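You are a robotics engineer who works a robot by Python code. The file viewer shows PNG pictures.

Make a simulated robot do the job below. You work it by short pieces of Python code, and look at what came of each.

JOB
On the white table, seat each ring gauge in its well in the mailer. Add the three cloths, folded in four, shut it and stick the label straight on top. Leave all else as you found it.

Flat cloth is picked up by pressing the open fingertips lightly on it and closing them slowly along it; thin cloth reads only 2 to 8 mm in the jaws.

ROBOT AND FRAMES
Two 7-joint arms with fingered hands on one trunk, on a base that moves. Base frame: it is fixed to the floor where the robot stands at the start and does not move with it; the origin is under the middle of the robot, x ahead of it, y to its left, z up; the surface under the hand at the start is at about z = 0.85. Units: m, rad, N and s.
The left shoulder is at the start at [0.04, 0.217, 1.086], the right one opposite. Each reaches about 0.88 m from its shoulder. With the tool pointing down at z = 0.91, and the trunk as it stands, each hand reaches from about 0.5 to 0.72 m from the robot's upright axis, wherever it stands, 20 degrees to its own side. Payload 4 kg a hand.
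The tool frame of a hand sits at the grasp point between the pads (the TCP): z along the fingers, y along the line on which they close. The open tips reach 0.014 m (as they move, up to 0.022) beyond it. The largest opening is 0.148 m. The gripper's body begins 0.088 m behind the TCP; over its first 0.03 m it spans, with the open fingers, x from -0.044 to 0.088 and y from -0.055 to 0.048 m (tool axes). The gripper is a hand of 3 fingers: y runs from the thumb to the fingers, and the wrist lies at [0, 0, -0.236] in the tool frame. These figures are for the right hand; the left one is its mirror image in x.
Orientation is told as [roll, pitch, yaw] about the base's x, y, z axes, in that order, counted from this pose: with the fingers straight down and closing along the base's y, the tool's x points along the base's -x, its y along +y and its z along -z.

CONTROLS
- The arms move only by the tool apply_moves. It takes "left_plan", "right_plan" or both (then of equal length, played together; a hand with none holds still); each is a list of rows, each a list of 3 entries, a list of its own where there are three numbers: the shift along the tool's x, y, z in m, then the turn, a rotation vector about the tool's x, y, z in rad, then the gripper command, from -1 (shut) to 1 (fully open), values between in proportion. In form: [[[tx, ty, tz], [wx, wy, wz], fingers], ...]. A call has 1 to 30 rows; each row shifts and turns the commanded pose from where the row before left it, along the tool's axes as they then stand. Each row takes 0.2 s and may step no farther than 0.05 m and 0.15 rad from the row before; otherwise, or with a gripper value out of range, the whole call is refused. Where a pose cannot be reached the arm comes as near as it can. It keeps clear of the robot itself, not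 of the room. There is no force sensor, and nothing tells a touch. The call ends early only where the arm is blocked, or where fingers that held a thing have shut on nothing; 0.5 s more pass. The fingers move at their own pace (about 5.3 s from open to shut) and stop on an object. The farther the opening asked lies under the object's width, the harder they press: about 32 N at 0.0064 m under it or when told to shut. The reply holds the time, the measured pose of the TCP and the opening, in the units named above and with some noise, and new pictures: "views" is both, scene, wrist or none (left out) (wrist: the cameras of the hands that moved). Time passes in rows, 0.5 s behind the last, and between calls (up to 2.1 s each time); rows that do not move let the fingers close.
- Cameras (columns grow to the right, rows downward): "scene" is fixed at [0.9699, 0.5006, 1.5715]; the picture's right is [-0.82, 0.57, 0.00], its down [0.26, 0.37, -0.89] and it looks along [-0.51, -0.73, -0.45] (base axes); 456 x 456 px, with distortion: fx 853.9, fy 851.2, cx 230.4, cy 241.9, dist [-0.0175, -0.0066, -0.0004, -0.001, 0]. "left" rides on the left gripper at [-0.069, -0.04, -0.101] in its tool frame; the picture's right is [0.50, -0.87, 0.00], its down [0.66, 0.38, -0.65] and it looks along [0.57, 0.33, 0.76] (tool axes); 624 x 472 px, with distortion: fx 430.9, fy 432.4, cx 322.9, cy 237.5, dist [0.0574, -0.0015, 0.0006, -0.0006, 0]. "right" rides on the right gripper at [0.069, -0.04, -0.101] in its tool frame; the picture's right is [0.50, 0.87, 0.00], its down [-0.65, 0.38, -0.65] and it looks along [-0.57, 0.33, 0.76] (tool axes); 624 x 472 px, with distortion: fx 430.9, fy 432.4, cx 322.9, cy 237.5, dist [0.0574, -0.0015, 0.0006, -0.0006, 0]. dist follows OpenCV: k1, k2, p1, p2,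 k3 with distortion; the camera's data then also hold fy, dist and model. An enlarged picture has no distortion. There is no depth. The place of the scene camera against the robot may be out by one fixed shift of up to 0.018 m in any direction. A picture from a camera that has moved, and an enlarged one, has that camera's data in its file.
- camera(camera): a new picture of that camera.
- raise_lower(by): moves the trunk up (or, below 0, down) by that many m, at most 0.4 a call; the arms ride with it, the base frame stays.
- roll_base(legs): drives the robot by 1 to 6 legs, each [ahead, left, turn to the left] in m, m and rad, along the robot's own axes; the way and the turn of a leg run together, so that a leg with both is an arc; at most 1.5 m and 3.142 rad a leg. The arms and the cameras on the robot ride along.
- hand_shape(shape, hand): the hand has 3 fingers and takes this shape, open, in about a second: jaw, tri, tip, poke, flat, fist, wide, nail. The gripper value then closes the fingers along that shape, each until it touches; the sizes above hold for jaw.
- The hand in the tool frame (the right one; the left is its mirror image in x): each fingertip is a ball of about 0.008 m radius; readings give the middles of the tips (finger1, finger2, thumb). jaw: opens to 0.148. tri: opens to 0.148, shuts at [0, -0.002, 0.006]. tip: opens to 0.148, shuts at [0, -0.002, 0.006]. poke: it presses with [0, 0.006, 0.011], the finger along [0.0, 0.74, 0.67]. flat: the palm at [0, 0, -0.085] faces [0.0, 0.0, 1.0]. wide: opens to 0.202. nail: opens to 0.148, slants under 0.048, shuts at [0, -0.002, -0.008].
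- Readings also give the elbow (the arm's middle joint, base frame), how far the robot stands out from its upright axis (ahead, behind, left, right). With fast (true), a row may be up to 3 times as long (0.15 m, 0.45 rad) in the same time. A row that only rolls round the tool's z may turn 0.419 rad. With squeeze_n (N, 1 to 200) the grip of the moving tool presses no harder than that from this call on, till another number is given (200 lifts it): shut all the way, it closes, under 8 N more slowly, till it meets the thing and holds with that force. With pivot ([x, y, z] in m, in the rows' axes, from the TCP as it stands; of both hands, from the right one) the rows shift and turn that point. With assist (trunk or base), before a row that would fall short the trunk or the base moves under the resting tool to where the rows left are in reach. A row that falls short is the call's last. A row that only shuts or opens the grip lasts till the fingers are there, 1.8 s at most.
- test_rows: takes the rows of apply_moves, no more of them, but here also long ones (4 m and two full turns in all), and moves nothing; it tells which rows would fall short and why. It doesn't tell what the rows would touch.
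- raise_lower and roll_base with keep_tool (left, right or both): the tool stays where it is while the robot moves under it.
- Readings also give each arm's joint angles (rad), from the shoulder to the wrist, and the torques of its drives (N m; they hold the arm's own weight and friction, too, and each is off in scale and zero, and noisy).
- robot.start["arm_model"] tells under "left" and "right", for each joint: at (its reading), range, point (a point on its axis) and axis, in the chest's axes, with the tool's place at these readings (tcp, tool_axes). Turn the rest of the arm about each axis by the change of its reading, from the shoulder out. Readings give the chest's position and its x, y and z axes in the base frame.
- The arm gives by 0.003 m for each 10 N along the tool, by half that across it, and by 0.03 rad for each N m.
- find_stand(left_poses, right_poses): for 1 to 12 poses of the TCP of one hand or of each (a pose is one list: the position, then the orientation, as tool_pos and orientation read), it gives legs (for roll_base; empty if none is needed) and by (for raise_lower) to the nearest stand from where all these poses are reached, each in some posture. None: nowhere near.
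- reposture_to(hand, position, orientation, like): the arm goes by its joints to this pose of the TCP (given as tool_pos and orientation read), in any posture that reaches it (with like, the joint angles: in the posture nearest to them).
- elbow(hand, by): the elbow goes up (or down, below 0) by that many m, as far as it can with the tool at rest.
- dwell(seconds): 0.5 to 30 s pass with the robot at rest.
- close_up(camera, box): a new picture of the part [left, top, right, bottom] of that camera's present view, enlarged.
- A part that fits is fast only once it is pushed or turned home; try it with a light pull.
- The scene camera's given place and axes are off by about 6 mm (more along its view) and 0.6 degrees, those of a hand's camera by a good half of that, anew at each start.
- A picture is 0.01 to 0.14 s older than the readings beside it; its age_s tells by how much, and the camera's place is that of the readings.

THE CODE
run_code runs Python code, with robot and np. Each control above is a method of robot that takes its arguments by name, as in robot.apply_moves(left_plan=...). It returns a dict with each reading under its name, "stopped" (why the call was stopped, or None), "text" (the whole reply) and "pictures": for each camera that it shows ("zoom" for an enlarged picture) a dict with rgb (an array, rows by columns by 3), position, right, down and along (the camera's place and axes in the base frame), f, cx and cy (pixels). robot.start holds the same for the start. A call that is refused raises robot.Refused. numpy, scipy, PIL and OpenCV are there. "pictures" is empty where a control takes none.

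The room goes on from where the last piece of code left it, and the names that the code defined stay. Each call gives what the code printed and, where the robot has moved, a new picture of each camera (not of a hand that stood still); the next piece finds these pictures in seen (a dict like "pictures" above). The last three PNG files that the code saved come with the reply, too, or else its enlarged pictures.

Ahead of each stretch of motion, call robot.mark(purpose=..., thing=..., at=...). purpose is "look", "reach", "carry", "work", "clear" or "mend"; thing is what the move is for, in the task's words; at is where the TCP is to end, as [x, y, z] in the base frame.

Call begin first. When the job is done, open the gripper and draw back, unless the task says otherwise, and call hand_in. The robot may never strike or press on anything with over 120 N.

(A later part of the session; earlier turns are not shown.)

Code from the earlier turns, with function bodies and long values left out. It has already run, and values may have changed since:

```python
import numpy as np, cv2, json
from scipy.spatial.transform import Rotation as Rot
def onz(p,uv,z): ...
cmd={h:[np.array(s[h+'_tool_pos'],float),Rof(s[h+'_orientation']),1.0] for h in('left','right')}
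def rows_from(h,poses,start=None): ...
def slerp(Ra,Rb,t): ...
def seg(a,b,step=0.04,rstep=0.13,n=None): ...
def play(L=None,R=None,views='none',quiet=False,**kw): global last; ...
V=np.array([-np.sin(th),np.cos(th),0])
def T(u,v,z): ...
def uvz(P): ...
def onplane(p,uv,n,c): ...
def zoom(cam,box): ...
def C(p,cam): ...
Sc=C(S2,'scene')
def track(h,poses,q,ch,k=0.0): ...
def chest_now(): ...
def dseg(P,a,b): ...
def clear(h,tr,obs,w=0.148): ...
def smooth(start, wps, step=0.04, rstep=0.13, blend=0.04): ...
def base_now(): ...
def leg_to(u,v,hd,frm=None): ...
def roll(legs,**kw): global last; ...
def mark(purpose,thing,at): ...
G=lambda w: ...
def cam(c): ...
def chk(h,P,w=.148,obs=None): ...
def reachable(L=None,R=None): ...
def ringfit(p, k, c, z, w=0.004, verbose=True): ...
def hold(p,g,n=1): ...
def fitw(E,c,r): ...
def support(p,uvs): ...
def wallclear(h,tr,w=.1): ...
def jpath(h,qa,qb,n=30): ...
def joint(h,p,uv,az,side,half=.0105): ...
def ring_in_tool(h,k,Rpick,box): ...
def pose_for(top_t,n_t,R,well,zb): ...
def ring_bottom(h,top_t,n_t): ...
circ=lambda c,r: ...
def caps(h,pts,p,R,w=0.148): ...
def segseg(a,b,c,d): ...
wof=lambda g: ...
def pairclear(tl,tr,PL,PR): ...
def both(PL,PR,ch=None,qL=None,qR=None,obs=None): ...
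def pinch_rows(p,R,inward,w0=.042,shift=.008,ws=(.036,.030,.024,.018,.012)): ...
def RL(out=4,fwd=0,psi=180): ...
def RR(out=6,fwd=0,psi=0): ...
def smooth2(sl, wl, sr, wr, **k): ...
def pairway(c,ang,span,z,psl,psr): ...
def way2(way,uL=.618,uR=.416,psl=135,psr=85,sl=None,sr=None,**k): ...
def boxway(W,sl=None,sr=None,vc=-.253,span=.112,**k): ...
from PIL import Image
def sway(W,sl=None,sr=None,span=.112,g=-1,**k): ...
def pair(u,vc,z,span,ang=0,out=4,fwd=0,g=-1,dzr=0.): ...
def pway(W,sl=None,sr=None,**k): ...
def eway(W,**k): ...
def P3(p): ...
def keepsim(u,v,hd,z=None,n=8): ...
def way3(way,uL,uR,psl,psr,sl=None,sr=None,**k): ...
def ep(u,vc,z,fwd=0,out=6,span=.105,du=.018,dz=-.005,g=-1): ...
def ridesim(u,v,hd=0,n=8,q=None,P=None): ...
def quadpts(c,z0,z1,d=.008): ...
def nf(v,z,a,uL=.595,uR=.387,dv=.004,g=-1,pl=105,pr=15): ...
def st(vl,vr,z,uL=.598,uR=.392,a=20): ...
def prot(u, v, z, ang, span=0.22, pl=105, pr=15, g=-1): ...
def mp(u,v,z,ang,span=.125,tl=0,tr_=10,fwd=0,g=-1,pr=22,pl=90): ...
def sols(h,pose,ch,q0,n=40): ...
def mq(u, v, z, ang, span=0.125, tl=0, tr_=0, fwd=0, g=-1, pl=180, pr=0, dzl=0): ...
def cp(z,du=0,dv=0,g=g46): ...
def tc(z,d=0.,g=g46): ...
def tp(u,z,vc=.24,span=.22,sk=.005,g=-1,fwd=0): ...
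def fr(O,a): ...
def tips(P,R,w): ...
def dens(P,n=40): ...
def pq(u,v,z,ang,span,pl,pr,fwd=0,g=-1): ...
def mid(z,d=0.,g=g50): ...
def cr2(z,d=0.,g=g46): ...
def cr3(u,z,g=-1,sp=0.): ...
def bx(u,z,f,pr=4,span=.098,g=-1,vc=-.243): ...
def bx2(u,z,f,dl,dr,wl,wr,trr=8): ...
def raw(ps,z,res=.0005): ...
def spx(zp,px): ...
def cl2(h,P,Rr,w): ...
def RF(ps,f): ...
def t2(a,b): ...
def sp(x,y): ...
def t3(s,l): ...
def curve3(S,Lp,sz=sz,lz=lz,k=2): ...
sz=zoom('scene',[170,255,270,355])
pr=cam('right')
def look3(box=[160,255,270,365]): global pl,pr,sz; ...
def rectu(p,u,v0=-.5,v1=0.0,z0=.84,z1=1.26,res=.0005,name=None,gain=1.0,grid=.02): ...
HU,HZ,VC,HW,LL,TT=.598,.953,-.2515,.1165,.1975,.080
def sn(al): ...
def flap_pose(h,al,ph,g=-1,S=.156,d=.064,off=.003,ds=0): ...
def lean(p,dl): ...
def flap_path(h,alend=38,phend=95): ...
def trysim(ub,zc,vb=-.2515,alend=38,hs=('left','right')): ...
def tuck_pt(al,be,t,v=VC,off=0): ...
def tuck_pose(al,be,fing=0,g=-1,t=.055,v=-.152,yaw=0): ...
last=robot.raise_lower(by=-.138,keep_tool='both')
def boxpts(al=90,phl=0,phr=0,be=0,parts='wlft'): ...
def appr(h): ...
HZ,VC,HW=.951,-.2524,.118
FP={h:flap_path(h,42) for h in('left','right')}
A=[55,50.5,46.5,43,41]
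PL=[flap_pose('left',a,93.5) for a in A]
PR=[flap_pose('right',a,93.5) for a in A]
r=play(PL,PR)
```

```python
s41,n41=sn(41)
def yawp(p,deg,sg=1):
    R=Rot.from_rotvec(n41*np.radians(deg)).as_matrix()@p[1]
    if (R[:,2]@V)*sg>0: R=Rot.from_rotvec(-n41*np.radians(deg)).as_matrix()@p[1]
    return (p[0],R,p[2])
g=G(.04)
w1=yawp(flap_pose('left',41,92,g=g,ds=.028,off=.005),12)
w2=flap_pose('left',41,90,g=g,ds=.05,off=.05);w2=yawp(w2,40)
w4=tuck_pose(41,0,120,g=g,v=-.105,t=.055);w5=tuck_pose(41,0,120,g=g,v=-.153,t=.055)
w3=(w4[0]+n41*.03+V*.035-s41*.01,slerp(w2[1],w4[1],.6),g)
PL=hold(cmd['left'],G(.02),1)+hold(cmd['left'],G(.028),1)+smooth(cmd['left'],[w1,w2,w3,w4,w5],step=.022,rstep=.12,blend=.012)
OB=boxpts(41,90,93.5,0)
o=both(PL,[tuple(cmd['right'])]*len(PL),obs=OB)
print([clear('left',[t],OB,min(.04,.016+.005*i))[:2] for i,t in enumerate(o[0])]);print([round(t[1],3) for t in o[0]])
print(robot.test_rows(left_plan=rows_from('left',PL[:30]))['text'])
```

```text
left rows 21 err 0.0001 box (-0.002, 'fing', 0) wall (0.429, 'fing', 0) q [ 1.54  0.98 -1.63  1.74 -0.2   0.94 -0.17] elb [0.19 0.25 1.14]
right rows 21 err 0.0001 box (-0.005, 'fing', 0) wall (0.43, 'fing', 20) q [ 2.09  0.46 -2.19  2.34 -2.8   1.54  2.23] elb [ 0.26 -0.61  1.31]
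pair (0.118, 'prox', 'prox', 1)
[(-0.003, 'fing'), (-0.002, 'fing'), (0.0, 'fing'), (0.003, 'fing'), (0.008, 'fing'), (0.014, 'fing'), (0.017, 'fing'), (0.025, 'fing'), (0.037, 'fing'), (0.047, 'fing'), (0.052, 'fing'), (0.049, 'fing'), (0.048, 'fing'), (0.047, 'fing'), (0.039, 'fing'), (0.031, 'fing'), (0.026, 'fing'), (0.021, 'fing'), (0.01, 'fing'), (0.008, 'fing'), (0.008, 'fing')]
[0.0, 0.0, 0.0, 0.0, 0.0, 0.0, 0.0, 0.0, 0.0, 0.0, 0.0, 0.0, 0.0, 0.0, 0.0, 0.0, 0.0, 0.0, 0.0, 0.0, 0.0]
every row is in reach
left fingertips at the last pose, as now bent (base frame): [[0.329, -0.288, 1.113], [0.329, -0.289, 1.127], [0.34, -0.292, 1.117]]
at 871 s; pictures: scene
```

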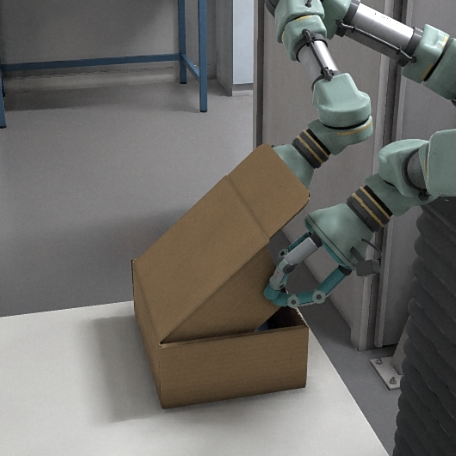

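```python
def scv(px,v,zp=None,k=2):
    return uvz(onplane(Sc,spx(zp or sz,np.array(px)/k),V,v))
a=scv((530,346),VC+.119);print(a,np.degrees(np.arctan2(a[2]-HZ,HU-a[0])),np.hypot(a[2]-HZ,HU-a[0]))
b=scv((676,200),VC+.112);print(b,np.degrees(np.arctan2(b[2]-a[2],a[0]-b[0])));print(scv((117,735),VC+.119))
mark('reach','mailer tuck flap',w5[0])
r=play(PL,None);look3([130,130,390,390])
```

```text
[ 0.4495 -0.1334  1.0819] 41.386698813280546 0.19797070639222109
[ 0.3968 -0.1404  1.1274] 40.81283235583774
[ 0.5968 -0.1334  0.9482]
t 877.4 stopped None
left [0.3316, -0.2856, 1.1184] [ 90.   79.3 159.8] w 0.04 err [ 0.0007 -0.0001 -0.0005] q [1.506, 0.993, -1.578, 1.761, -0.241, 0.934, -0.138]
at 877 s; pictures: scene, left, a.png, b.png, c.png
```

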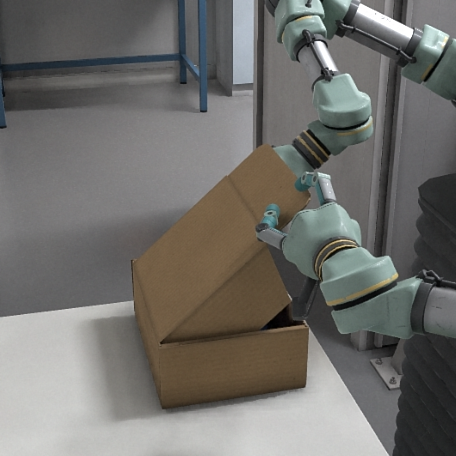

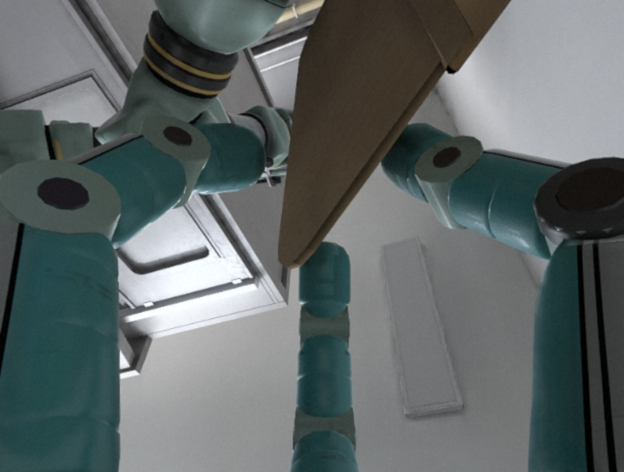

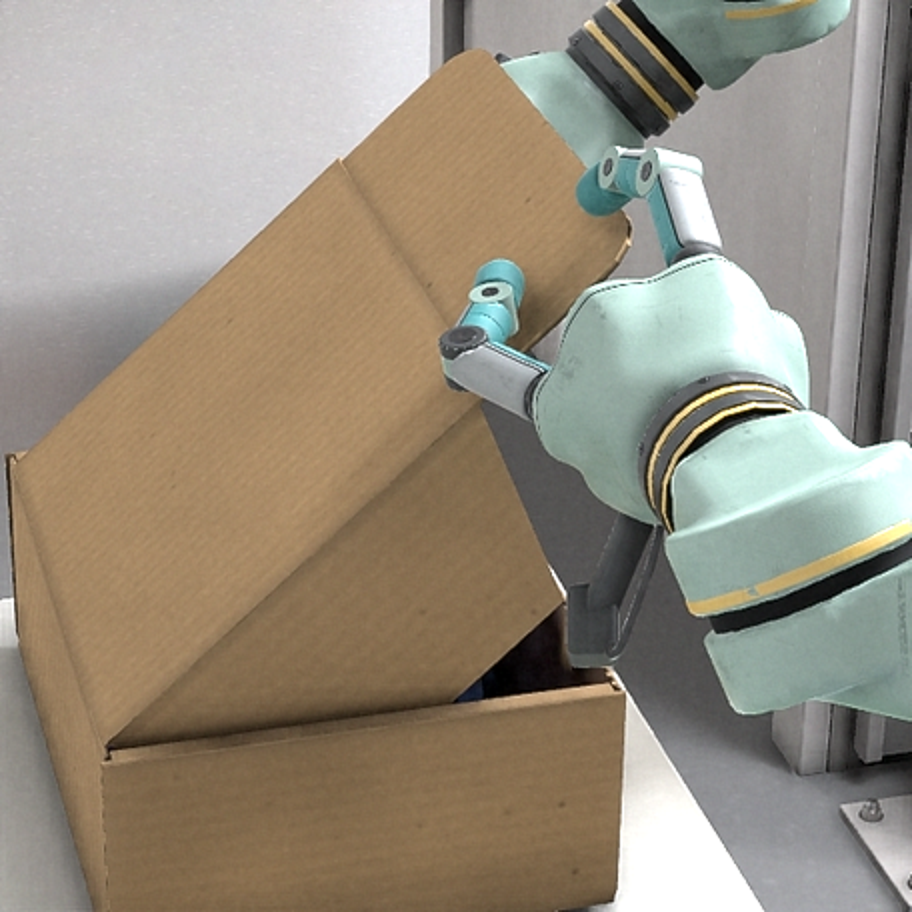

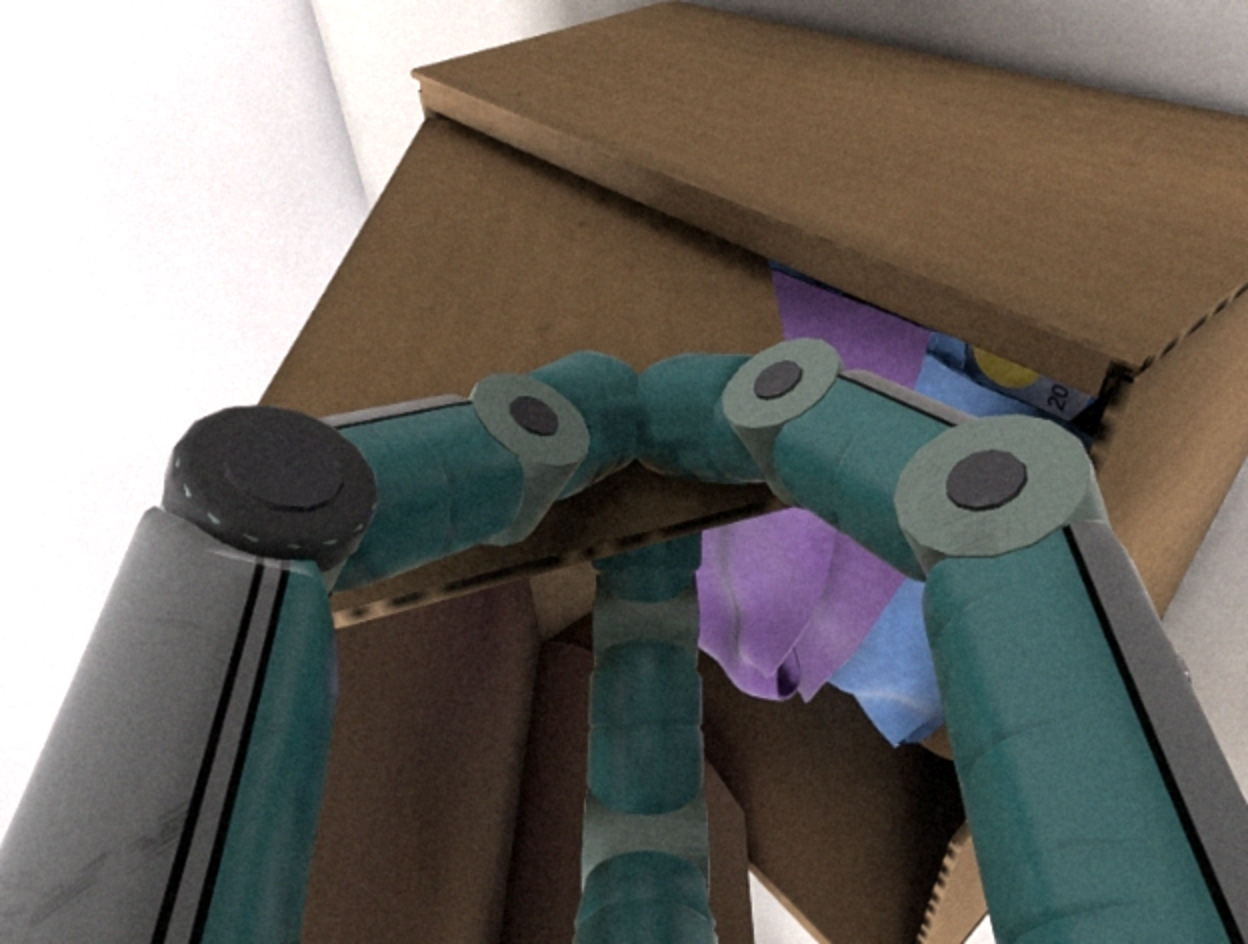

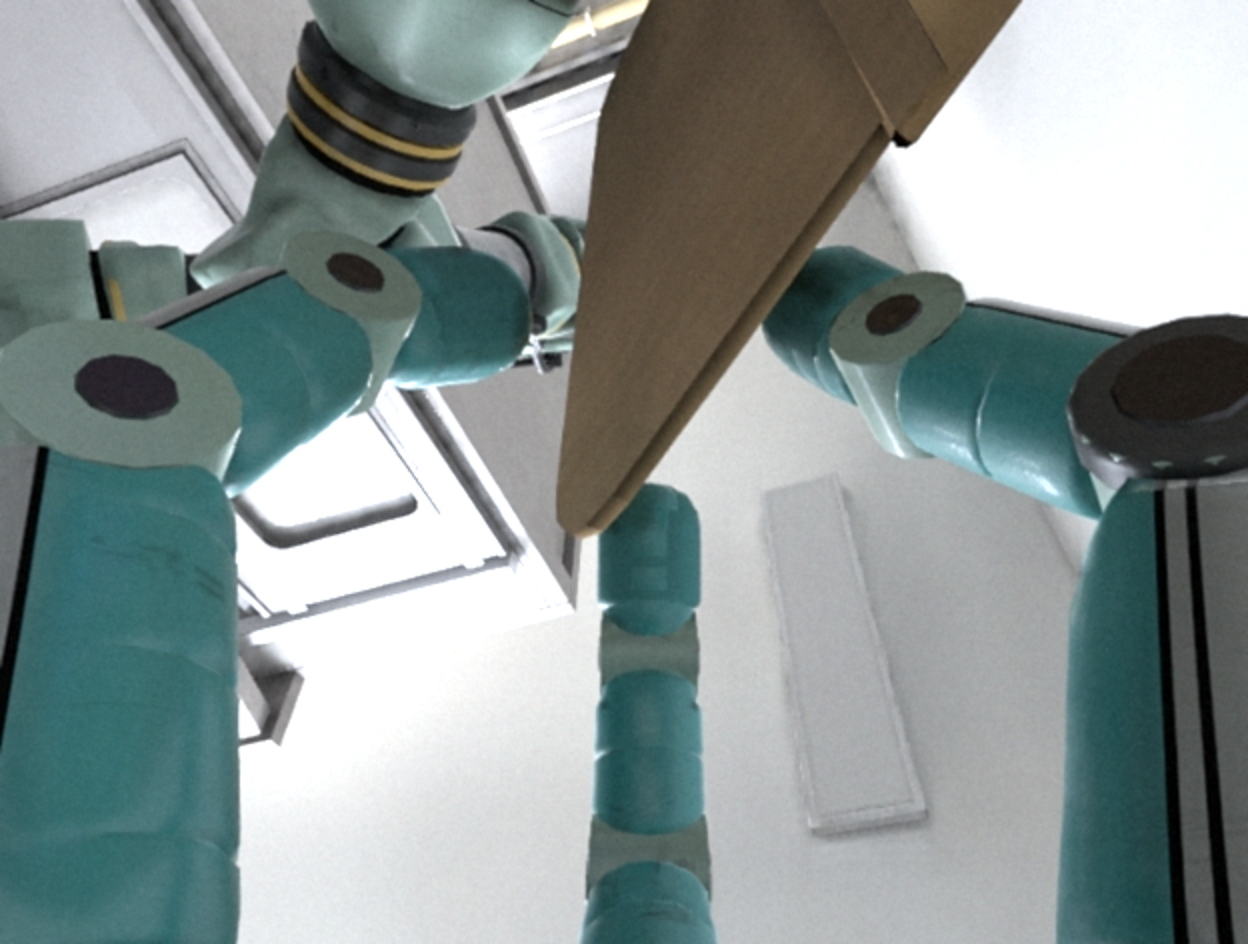

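```python
RP=RF(30,33)
def push_pose(al,be,t=.048,gap=0,g=-1,v=-.285,R=None):
    R=RP if R is None else R
    P,e,ni=tuck_pt(al,be,t,v)
    tp=np.array([[.007,.004,.006],[-.007,.004,.006],[0,-.008,.006]])@R.T
    k=np.argsort(-(tp@ni))[:2];c=tp[k].mean(0);dep=(tp@ni).max()-c@ni
    return (P-ni*(.010+gap+dep)-c,R,g)
g=G(.04)
r1=yawp(flap_pose('right',41,92,g=g,ds=.028,off=.005),12,-1)
r2=yawp(flap_pose('right',41,90,g=G(.03),ds=.055,off=.045),25,-1)
r3=(T(.335,-.42,1.05),RF(38,36),G(.012))
r4=push_pose(34,68,gap=.04,v=-.33);r5=push_pose(34,68,gap=.004)
print(uvz(r2[0]),uvz(r4[0]),uvz(r5[0]))
PRa=hold(cmd['right'],G(.02),1)+hold(cmd['right'],G(.028),1)+smooth(cmd['right'],[r1,r2,r3,r4,r5],step=.016,rstep=.1,blend=.012)
print(len(PRa),[uvz(p[0]).round(3).tolist() for p in PRa])
```

```text
[ 0.3983 -0.4154  1.0398] [ 0.3599 -0.33    1.0789] [ 0.38  -0.285  1.049]
27 [[0.44, -0.369, 1.004], [0.44, -0.369, 1.004], [0.433, -0.371, 1.009], [0.427, -0.372, 1.015], [0.42, -0.375, 1.021], [0.415, -0.381, 1.025], [0.41, -0.391, 1.03], [0.405, -0.402, 1.034], [0.399, -0.412, 1.039], [0.391, -0.416, 1.041], [0.381, -0.417, 1.043], [0.371, -0.417, 1.044], [0.361, -0.418, 1.046], [0.351, -0.419, 1.047], [0.341, -0.419, 1.049], [0.337, -0.412, 1.052], [0.341, -0.397, 1.057], [0.346, -0.382, 1.062], [0.35, -0.368, 1.067], [0.353, -0.354, 1.071], [0.357, -0.341, 1.075], [0.361, -0.329, 1.076], [0.365, -0.319, 1.072], [0.369, -0.31, 1.066], [0.373, -0.301, 1.06], [0.376, -0.293, 1.054], [0.38, -0.285, 1.049]]
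at 877 s; pictures: none, as the robot has not moved
```

```python
AF,BF=34,66
r2=yawp(flap_pose('right',41,90,g=G(.025),ds=.055,off=.07),20,-1)
PRa=hold(cmd['right'],G(.02),1)+hold(cmd['right'],G(.028),1)+smooth(cmd['right'],[r1,r2],step=.02,rstep=.1,blend=.01)
r3=(T(.372,-.435,1.075),RF(36,36),-1);r4=push_pose(AF,BF,gap=.03,v=-.34);r5=push_pose(AF,BF,gap=.004,v=-.295)
PRb=seg(r2,r3,n=9)+smooth(r3,[r4,r5],step=.022,blend=.015)
tt=np.linspace(0,1,12)[1:];tt=tt-.25*np.sin(2*np.pi*tt)/(2*np.pi)
AB=[(41-(41-AF)*t,BF*t) for t in tt];AB+=[AB[-1]]*(len(PRb)-len(AB))
tp=lambda a,b,g=-1,v=-.153:tuck_pose(a,b,120,g=g,v=v,t=.055)
PLb=[tp(a,b) for a,b in AB]
PLa=[tp(41,0)]*len(PRa)
o=both(PLa+PLb,PRa+PRb,obs=boxpts(parts='w'))
ABall=[(41,0)]*len(PRa)+AB
for i,(ab,tl,tr_,p) in enumerate(zip(ABall,o[0],o[1],PRa+PRb)):
    print(i,np.round(ab),clear('left',[tl],boxpts(ab[0],90,90,ab[1],'wlf'),.011)[:2],clear('right',[tr_],boxpts(ab[0],90,90,ab[1]),max(.011,min(wof(p[2]),.016+.005*i)))[:2],round(tr_[1],3),tr_[0].round(2))
```

```text
left rows 26 err 0.0 box (0.037, 'prox', 19) wall (0.423, 'cam', 25) q [ 1.08  0.98 -1.25  1.78 -0.5   0.94 -1.38] elb [0.17 0.25 1.05]
right rows 26 err 0.0136 box (0.023, 'fing', 1) wall (0.43, 'fing', 1) q [ 2.33  0.26 -2.07  2.19 -2.05  1.29  2.6 ] elb [ 0.23 -0.53  1.39]
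pair (0.094, 'fing', 'prox', 25)
0 [41  0] (0.024, 'fing') (-0.003, 'fing') 0.0 [ 2.09  0.46 -2.19  2.34 -2.8   1.54  2.23]
1 [41  0] (0.024, 'fing') (-0.002, 'fing') 0.0 [ 2.09  0.46 -2.19  2.34 -2.8   1.54  2.23]
2 [41  0] (0.024, 'fing') (-0.0, 'fing') 0.0 [ 2.1   0.53 -2.17  2.38 -2.81  1.48  2.21]
3 [41  0] (0.024, 'fing') (0.002, 'fing') 0.0 [ 2.14  0.58 -2.21  2.42 -2.82  1.37  2.25]
4 [41  0] (0.024, 'fing') (0.008, 'fing') 0.0 [ 2.17  0.67 -2.24  2.45 -2.82  1.25  2.24]
5 [41  0] (0.024, 'fing') (0.005, 'fing') 0.006 [ 2.2   0.77 -2.27  2.45 -2.79  1.14  2.19]
6 [41  0] (0.024, 'fing') (0.02, 'fing') 0.009 [ 2.24  0.86 -2.3   2.45 -2.74  1.03  2.12]
7 [41  0] (0.024, 'fing') (0.036, 'fing') 0.009 [ 2.28  0.93 -2.34  2.45 -2.7   0.94  2.07]
8 [41  0] (0.024, 'fing') (0.049, 'fing') 0.008 [ 2.33  1.   -2.39  2.45 -2.65  0.87  2.01]
9 [41.  5.] (0.024, 'fing') (0.053, 'prox') 0.011 [ 2.36  0.95 -2.38  2.45 -2.61  0.92  2.06]
10 [40. 10.] (0.024, 'fing') (0.041, 'prox') 0.013 [ 2.39  0.91 -2.38  2.45 -2.56  0.97  2.1 ]
11 [39. 15.] (0.024, 'fing') (0.031, 'prox') 0.014 [ 2.41  0.87 -2.37  2.45 -2.5   1.01  2.14]
12 [39. 22.] (0.024, 'fing') (0.027, 'prox') 0.013 [ 2.43  0.83 -2.36  2.45 -2.45  1.06  2.18]
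13 [38. 29.] (0.024, 'fing') (0.03, 'prox') 0.01 [ 2.45  0.79 -2.34  2.45 -2.39  1.1   2.21]
14 [37. 37.] (0.024, 'fing') (0.039, 'fing') 0.007 [ 2.47  0.76 -2.32  2.45 -2.33  1.14  2.25]
15 [36. 44.] (0.024, 'fing') (0.044, 'fing') 0.0 [ 2.49  0.73 -2.31  2.46 -2.28  1.19  2.29]
16 [36. 51.] (0.024, 'fing') (0.05, 'fing') 0.0 [ 2.5   0.7  -2.29  2.44 -2.21  1.22  2.3 ]
17 [35. 56.] (0.021, 'fing') (0.055, 'fing') 0.0 [ 2.51  0.67 -2.27  2.41 -2.14  1.24  2.31]
18 [34. 61.] (0.016, 'fing') (0.046, 'fing') 0.0 [ 2.49  0.63 -2.24  2.4  -2.12  1.25  2.35]
19 [34. 66.] (0.011, 'fing') (0.038, 'fing') 0.0 [ 2.47  0.58 -2.21  2.38 -2.1   1.26  2.4 ]
20 [34. 66.] (0.011, 'fing') (0.031, 'fing') 0.0 [ 2.45  0.52 -2.17  2.36 -2.07  1.27  2.45]
21 [34. 66.] (0.011, 'fing') (0.03, 'fing') 0.0 [ 2.43  0.46 -2.13  2.32 -2.04  1.28  2.49]
22 [34. 66.] (0.011, 'fing') (0.029, 'fing') 0.0 [ 2.41  0.4  -2.09  2.28 -2.02  1.29  2.53]
23 [34. 66.] (0.011, 'fing') (0.02, 'fing') 0.0 [ 2.38  0.34 -2.08  2.25 -2.03  1.29  2.56]
24 [34. 66.] (0.011, 'fing') (0.012, 'fing') 0.0 [ 2.35  0.29 -2.08  2.22 -2.04  1.29  2.59]
25 [34. 66.] (0.011, 'fing') (0.005, 'fing') 0.0 [ 2.33  0.26 -2.07  2.19 -2.05  1.29  2.6 ]
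at 877 s; pictures: none, as the robot has not moved
```

```python
RP=RF(32,31)
r1=yawp(flap_pose('right',41,92,g=G(.036),ds=.027,off=.005),10,-1)
r2=lean(yawp(flap_pose('right',41,90,g=G(.025),ds=.042,off=.07),14,-1),-9)
PRa=hold(cmd['right'],G(.02),1)+hold(cmd['right'],G(.028),1)+smooth(cmd['right'],[r1,r2],step=.02,rstep=.1,blend=.006)
r3=(T(.385,-.44,1.078),RF(38,31),-1);r4=push_pose(AF,BF,gap=.03,v=-.34);r5=push_pose(AF,BF,gap=.004,v=-.295)
PRb=seg(r2,r3,n=9)+smooth(r3,[r4,r5],step=.022,blend=.015)
AB=[(41-(41-AF)*t,BF*t) for t in tt];AB+=[AB[-1]]*(len(PRb)-len(AB))
PLb=[tp(a,b) for a,b in AB];PLa=[tp(41,0)]*len(PRa)
o=both(PLa+PLb,PRa+PRb,obs=boxpts(parts='w'))
ABall=[(41,0)]*len(PRa)+AB
print([(clear('right',[tr_],boxpts(ab[0],90,90,ab[1]),max(.011,min(wof(p[2]),.016+.005*i)))[0],round(tr_[1],3)) for i,(ab,tr_,p) in enumerate(zip(ABall,o[1],PRa+PRb))])
print(robot.test_rows(left_plan=rows_from('left',PLa+PLb),right_plan=rows_from('right',PRa+PRb))['text'].split('\n')[0])
PL=[tp(41,0,G(w)) for w in(.034,.028,.022,.016,.01)]+[tp(41,0)]*2
r=play(PL,None,squeeze_n=15,views='wrist')
```

```text
left rows 26 err 0.0 box (0.037, 'prox', 19) wall (0.423, 'cam', 25) q [ 1.08  0.98 -1.25  1.78 -0.5   0.94 -1.38] elb [0.17 0.25 1.05]
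right rows 26 err 0.0001 box (0.023, 'fing', 1) wall (0.43, 'fing', 1) q [ 2.25  0.31 -1.97  2.19 -2.08  1.42  2.48] elb [ 0.25 -0.55  1.37]
pair (0.095, 'fing', 'prox', 25)
[(-0.003, 0.0), (-0.002, 0.0), (0.0, 0.0), (0.003, 0.0), (0.006, 0.0), (0.005, 0.0), (0.02, 0.0), (0.033, 0.0), (0.044, 0.0), (0.048, 0.0), (0.038, 0.0), (0.029, 0.0), (0.025, 0.0), (0.03, 0.0), (0.039, 0.0), (0.046, 0.0), (0.053, 0.0), (0.058, 0.0), (0.048, 0.0), (0.038, 0.0), (0.029, 0.0), (0.029, 0.0), (0.029, 0.0), (0.021, 0.0), (0.012, 0.0), (0.004, 0.0)]
every row is in reach
t 881.2 stopped None
left [0.332, -0.2854, 1.1184] [ 90.   79.3 159.9] w 0.0125 err [ 0.0011  0.0001 -0.0005] q [1.506, 0.993, -1.578, 1.759, -0.243, 0.934, -0.14]
at 881 s; pictures: scene, left
```

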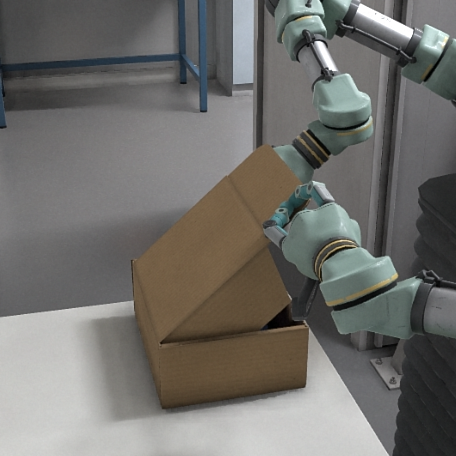

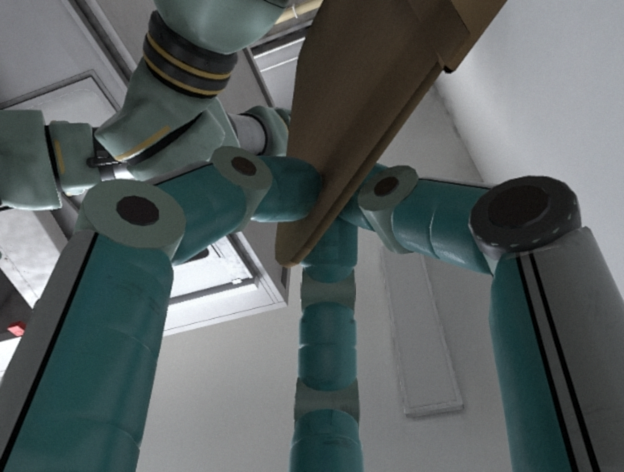

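```python
mark('clear','mailer right side flap',r2[0])
r=play(None,PRa)
mark('work','mailer tuck flap: fold down',PLb[-1][0])
r=play(PLb[:11],PRb[:11]);look3([130,130,390,390])
```

```text
t 885.1 stopped None
right [0.2311, -0.5549, 1.0309] [-31.8 -28.5  52.9] w 0.0244 err [ 0.0011 -0.0003 -0.0004] q [2.222, 0.932, -2.162, 2.386, -2.374, 1.1, 1.791]
t 888.7 stopped None
left [0.3073, -0.2762, 1.035] [-90.1  28.3 -20.4] w 0.0107 err [-0.0017  0.0012  0.0002] q [1.073, 0.99, -1.243, 1.798, -0.496, 0.939, -1.374]
right [0.2151, -0.515, 1.0756] [-19.7 -24.4  20.1] w 0.0 err [ 0.0014 -0.0004 -0.0008] q [2.325, 0.658, -2.016, 2.3, -2.075, 1.457, 2.142]
at 889 s; pictures: scene, right, left, a.png, b.png, c.png
```

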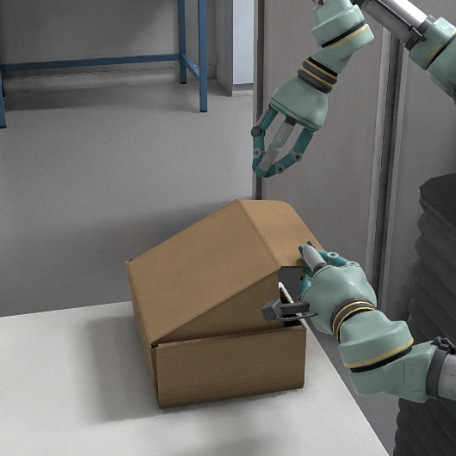

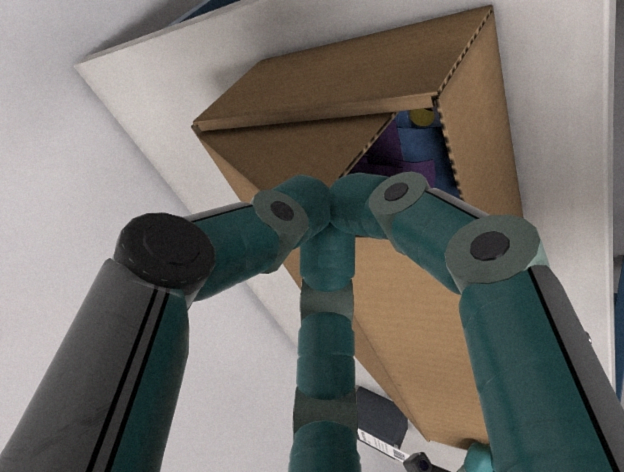

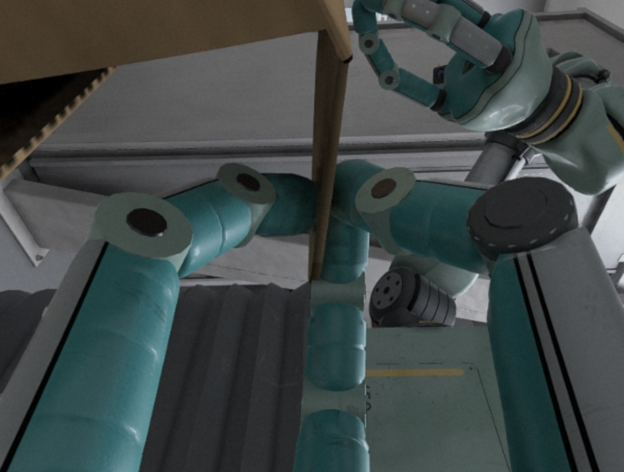

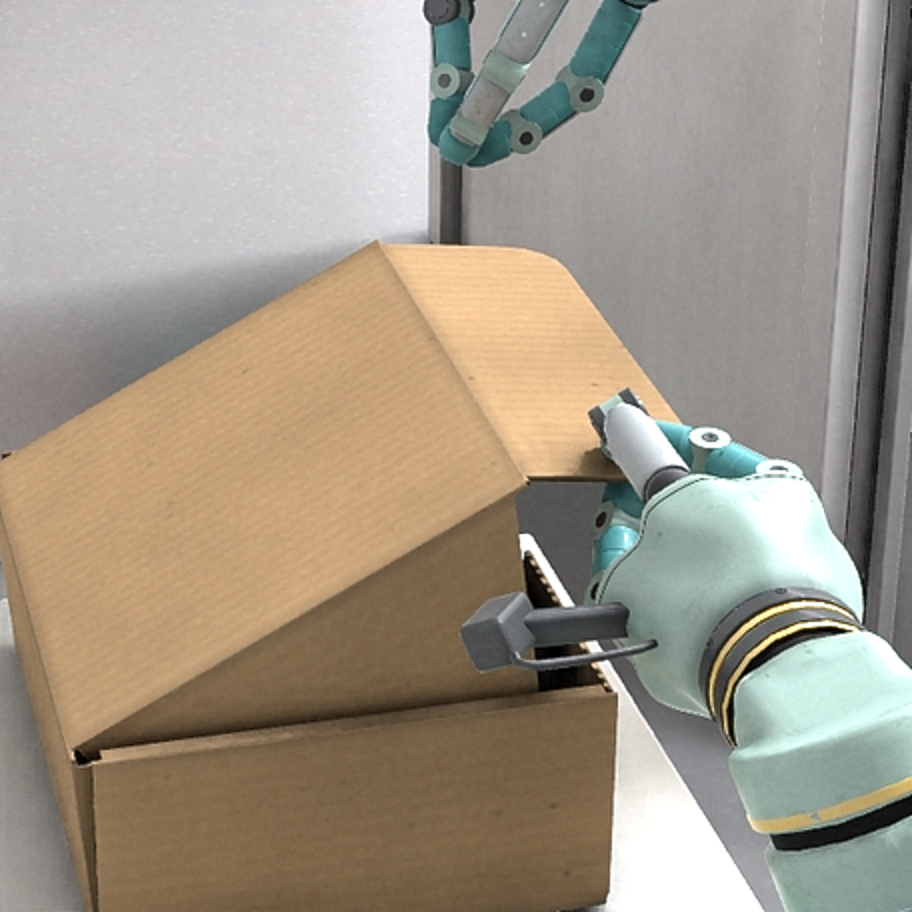

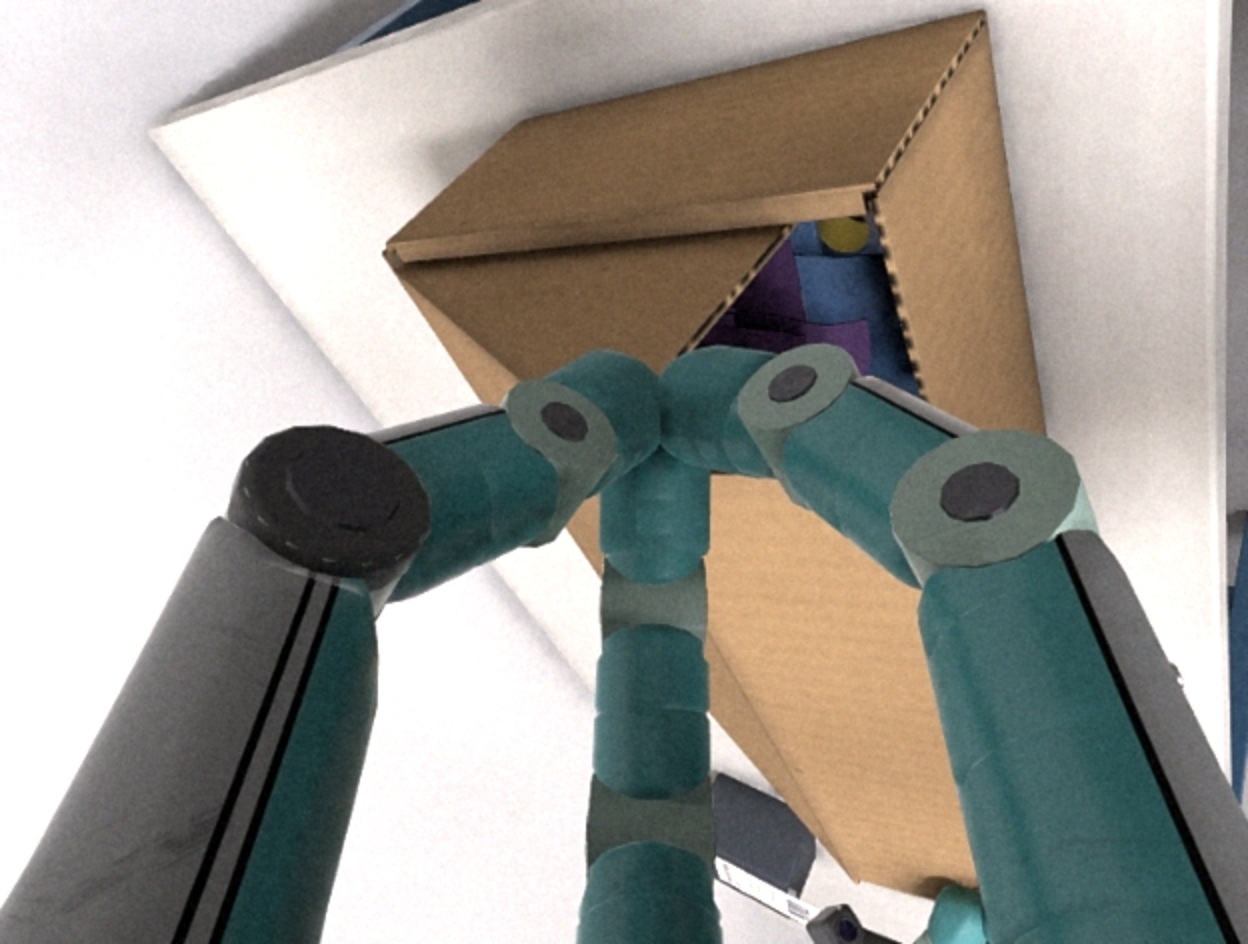

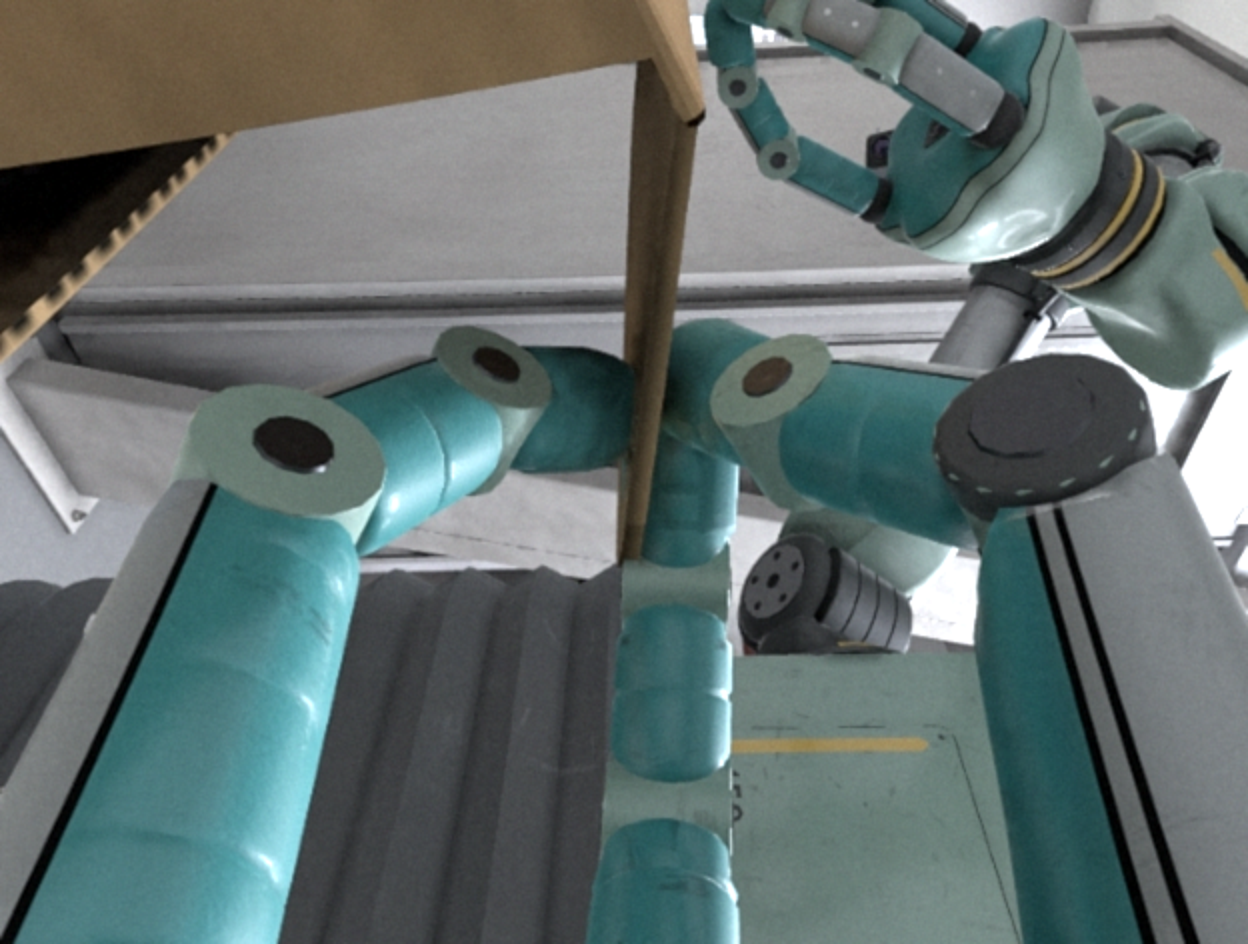

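```python
print(last['left_joint torques'])
a=scv((527,485),VC+.119);h=scv((78,753),VC+.119);print('crease',a,'hinge',h,np.degrees(np.arctan2(a[2]-h[2],h[0]-a[0])))
b=scv((618,480),VC+.112);print(b,np.degrees(np.arctan2(b[2]-a[2],a[0]-b[0])))
print('far crease',scv((379,241),VC-.119))
z1=zoom('scene',[120,320,210,410]);Image.fromarray(np.clip(z1['rgb']*1.4,0,255).astype(np.uint8)).resize((912,912)).save('a.png')
z2=zoom('scene',[110,230,330,420]);Image.fromarray(np.clip(z2['rgb']*1.3,0,255).astype(np.uint8)).resize((912,912)).save('b.png')
z3=zoom('right',[170,40,330,160]);Image.fromarray(np.clip(z3['rgb']*1.3,0,255).astype(np.uint8)).resize((1248,942)).save('c.png')
pc=C(pr,'right')
for nm,px,z in(('foot FR',(986,12),.85),('foot BR',(524,121),.85),('rim FR',(874,186),.951),('rim BR',(386,245),.951)): print(nm,uvz(onz(pc,np.array(px)/2,z)))
```

```text
[8.24, 7.14, 6.75, -0.68, 0.0, -1.82, -0.11]
crease [ 0.4338 -0.1334  1.0399] hinge [ 0.6083 -0.1334  0.9481] 27.75080476549009
[ 0.3952 -0.1404  1.0332] -9.722346879450724
far crease [ 0.43   -0.3714  1.0381]
foot FR [ 0.397 -0.377  0.85 ]
foot BR [ 0.6024 -0.3796  0.85  ]
rim FR [ 0.3963 -0.379   0.951 ]
rim BR [ 0.6008 -0.3814  0.951 ]
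at 889 s; pictures: a.png, b.png, c.png
```

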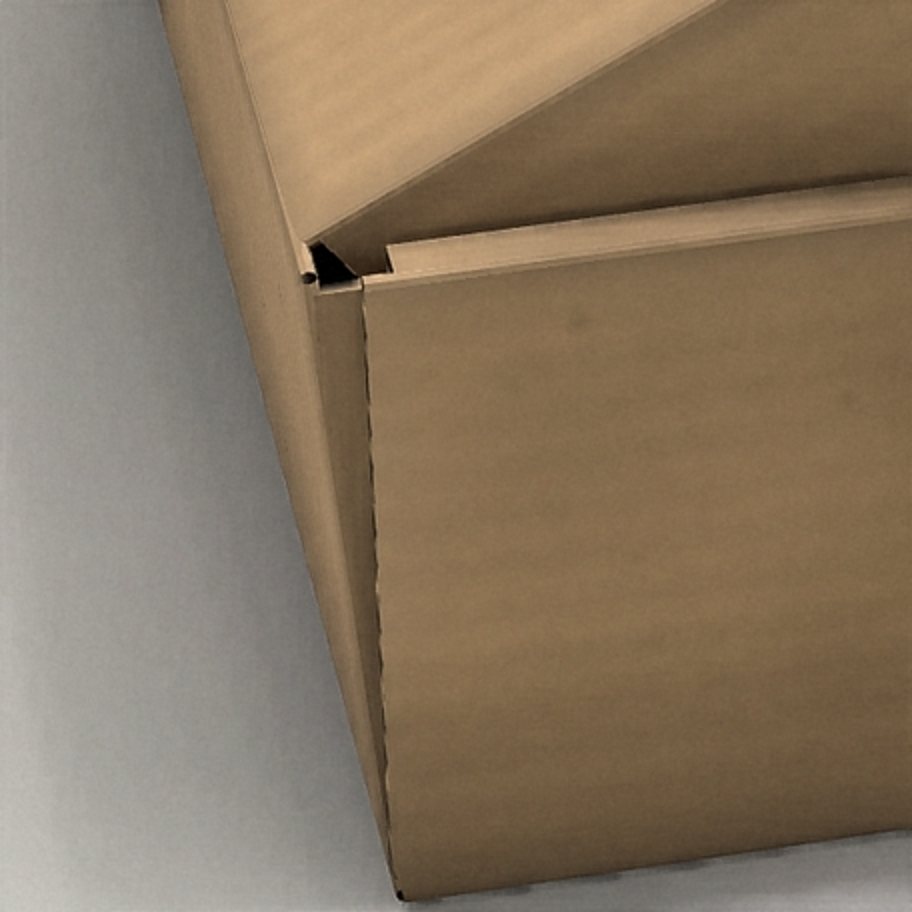

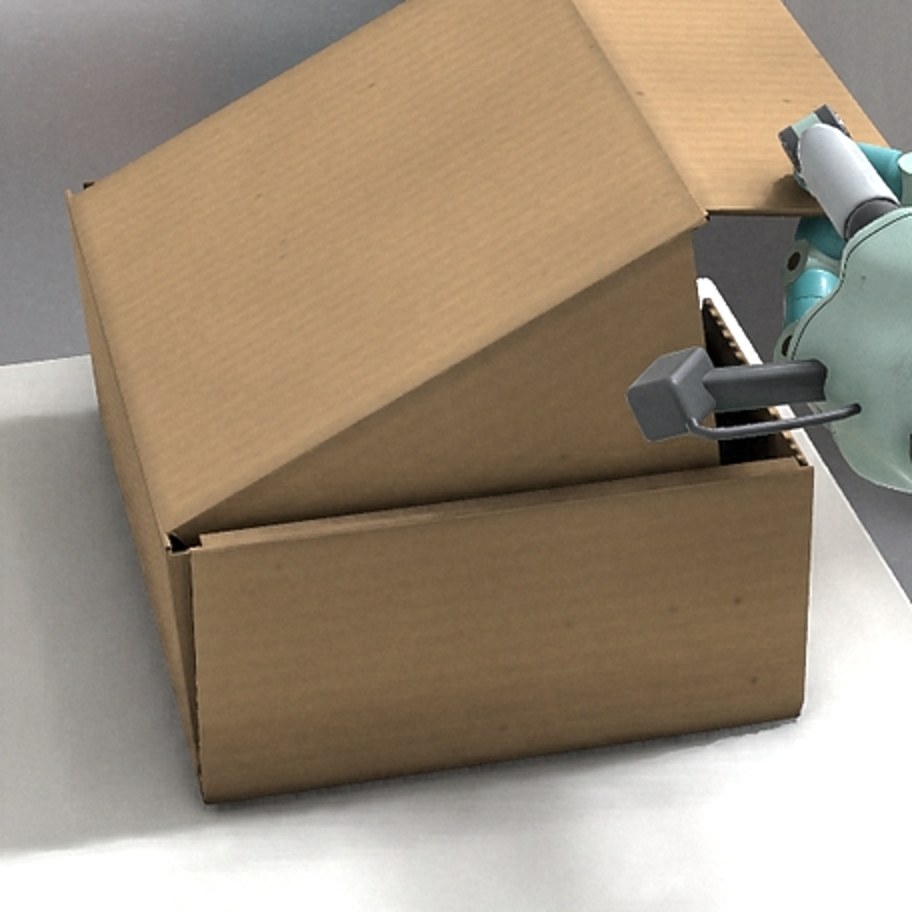

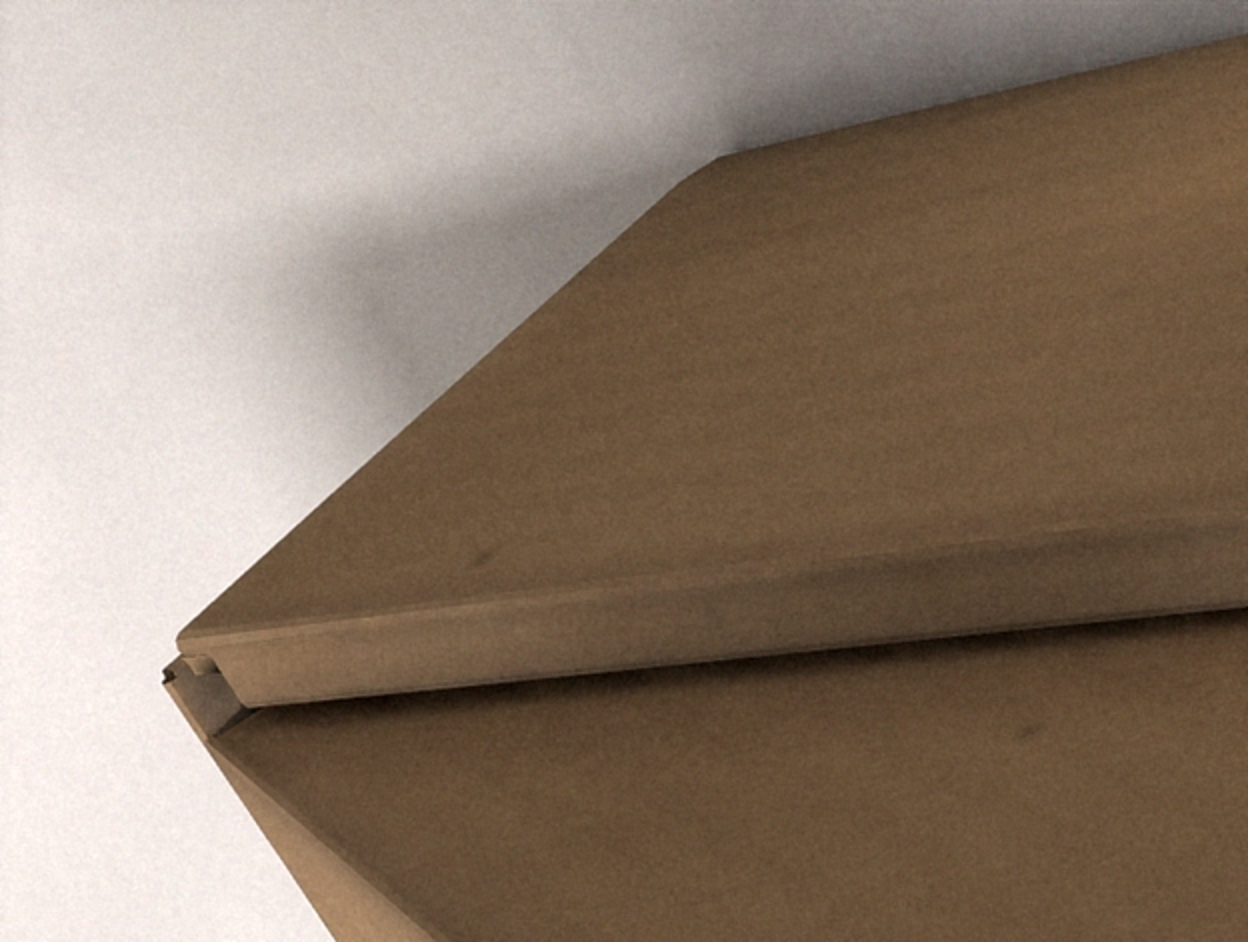

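```python
HU,HZ=.608,.949
def tuck2(al,be,eh,t=.049,v=-.153,g=-1):
    P,e,ni=tuck_pt(al,be,t,v,0);R=tuck_pose(al,al-eh,120)[1];_,e2,ni2=tuck_pt(al,al-eh,0)
    return (P-ni2*.003,R,g)
print(uvz(tuck2(27.7,37.5,-32)[0]),uvz(cmd['left'][0]),uvz(last['left_tool_pos']))
for al,be,eh in((27.7,37.5,-32),(27.3,45,-36),(27,52,-39),(26.7,58,-41),(26.5,63,-42),(26.3,68,-42),(26.3,68,-35)):
    p=tuck2(al,be,eh);tr=track('left',[p]*2,last['left_joint angles'],chest_now())
    print(al,be,eh,uvz(p[0]),clear('left',tr[-1:],boxpts(al,90,90,be,'wlf'),.011)[:2],clear('left',tr[-1:],boxpts(al,90,90,be,'wlf'),.022)[:2])
```

```text
[ 0.3833 -0.153   1.035 ] [ 0.386  -0.153   1.0348] [ 0.384  -0.1524  1.035 ]
27.7 37.5 -32 [ 0.3833 -0.153   1.035 ] (0.022, 'fing') (0.019, 'fing')
27.3 45 -36 [ 0.3841 -0.153   1.0271] (0.018, 'fing') (0.015, 'fing')
27 52 -39 [ 0.3857 -0.153   1.0203] (0.014, 'fing') (0.012, 'fing')
26.7 58 -41 [ 0.3877 -0.153   1.0145] (0.011, 'fing') (0.008, 'fing')
26.5 63 -42 [ 0.3899 -0.153   1.0102] (0.008, 'fing') (0.005, 'fing')
26.3 68 -42 [ 0.3924 -0.153   1.0061] (0.006, 'fing') (0.003, 'fing')
26.3 68 -35 [ 0.3926 -0.153   1.0064] (0.008, 'fing') (0.005, 'fing')
at 889 s; pictures: none, as the robot has not moved
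```

```python
K=[(27.5,41,-35),(27.3,45,-38),(27.1,49,-40),(27,53,-41),(26.8,57,-42),(26.6,60,-42),(26.5,63,-42),(26.5,63,-42)]
PL=[tuck2(*k) for k in K]
r4=(T(.368,-.37,1.06),RP,-1);r5=push_pose(26.5,63,t=.066,gap=.016,v=-.30);print(uvz(r5[0]))
PR=smooth(cmd['right'],[r4,r5],step=.024,blend=.02);print(len(PR))
n=max(len(PL),len(PR));PL+=[PL[-1]]*(n-len(PL));K+=[K[-1]]*(n-len(K));PR=[tuple(cmd['right'])]*(n-len(PR))+PR
o=both(PL,PR,obs=boxpts(parts='w'))
print([(clear('right',[t],boxpts(k[0],90,90,k[1]-5),.0)[0]) for k,t in zip(K,o[1])])
r=play(PL,PR,squeeze_n=28);look3([110,180,370,440]);print(r['left_joint torques'])
```

```text
[ 0.3562 -0.3002  1.0219]
6
left rows 8 err 0.0001 box (0.019, 'prox', 6) wall (0.421, 'cam', 7) q [ 1.01  0.95 -1.21  1.73 -0.55  0.98 -1.59] elb [0.17 0.25 1.03]
right rows 8 err 0.0 box (0.066, 'fing', 7) wall (0.494, 'fing', 0) q [ 2.16  0.32 -1.94  2.29 -2.22  1.51  2.57] elb [ 0.26 -0.55  1.34]
pair (0.103, 'fing', 'prox', 7)
[0.045, 0.047, 0.038, 0.03, 0.024, 0.019, 0.016, 0.011]
t 890.9 stopped None
left [0.3123, -0.2773, 1.0096] [-90.1  17.8 -20.4] w 0.0101 err [-0.0003  0.0015 -0.0006] q [0.993, 0.958, -1.194, 1.749, -0.548, 0.977, -1.588]
right [0.2321, -0.4056, 1.021] [-18.  -25.7  15.9] w 0.0 err [ 0.0022 -0.0005 -0.0009] q [2.173, 0.302, -1.95, 2.297, -2.213, 1.508, 2.587]
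[8.44, 7.53, 5.84, 0.29, 0.2, -0.85, -0.05]
at 891 s; pictures: scene, right, left, a.png, b.png, c.png
```

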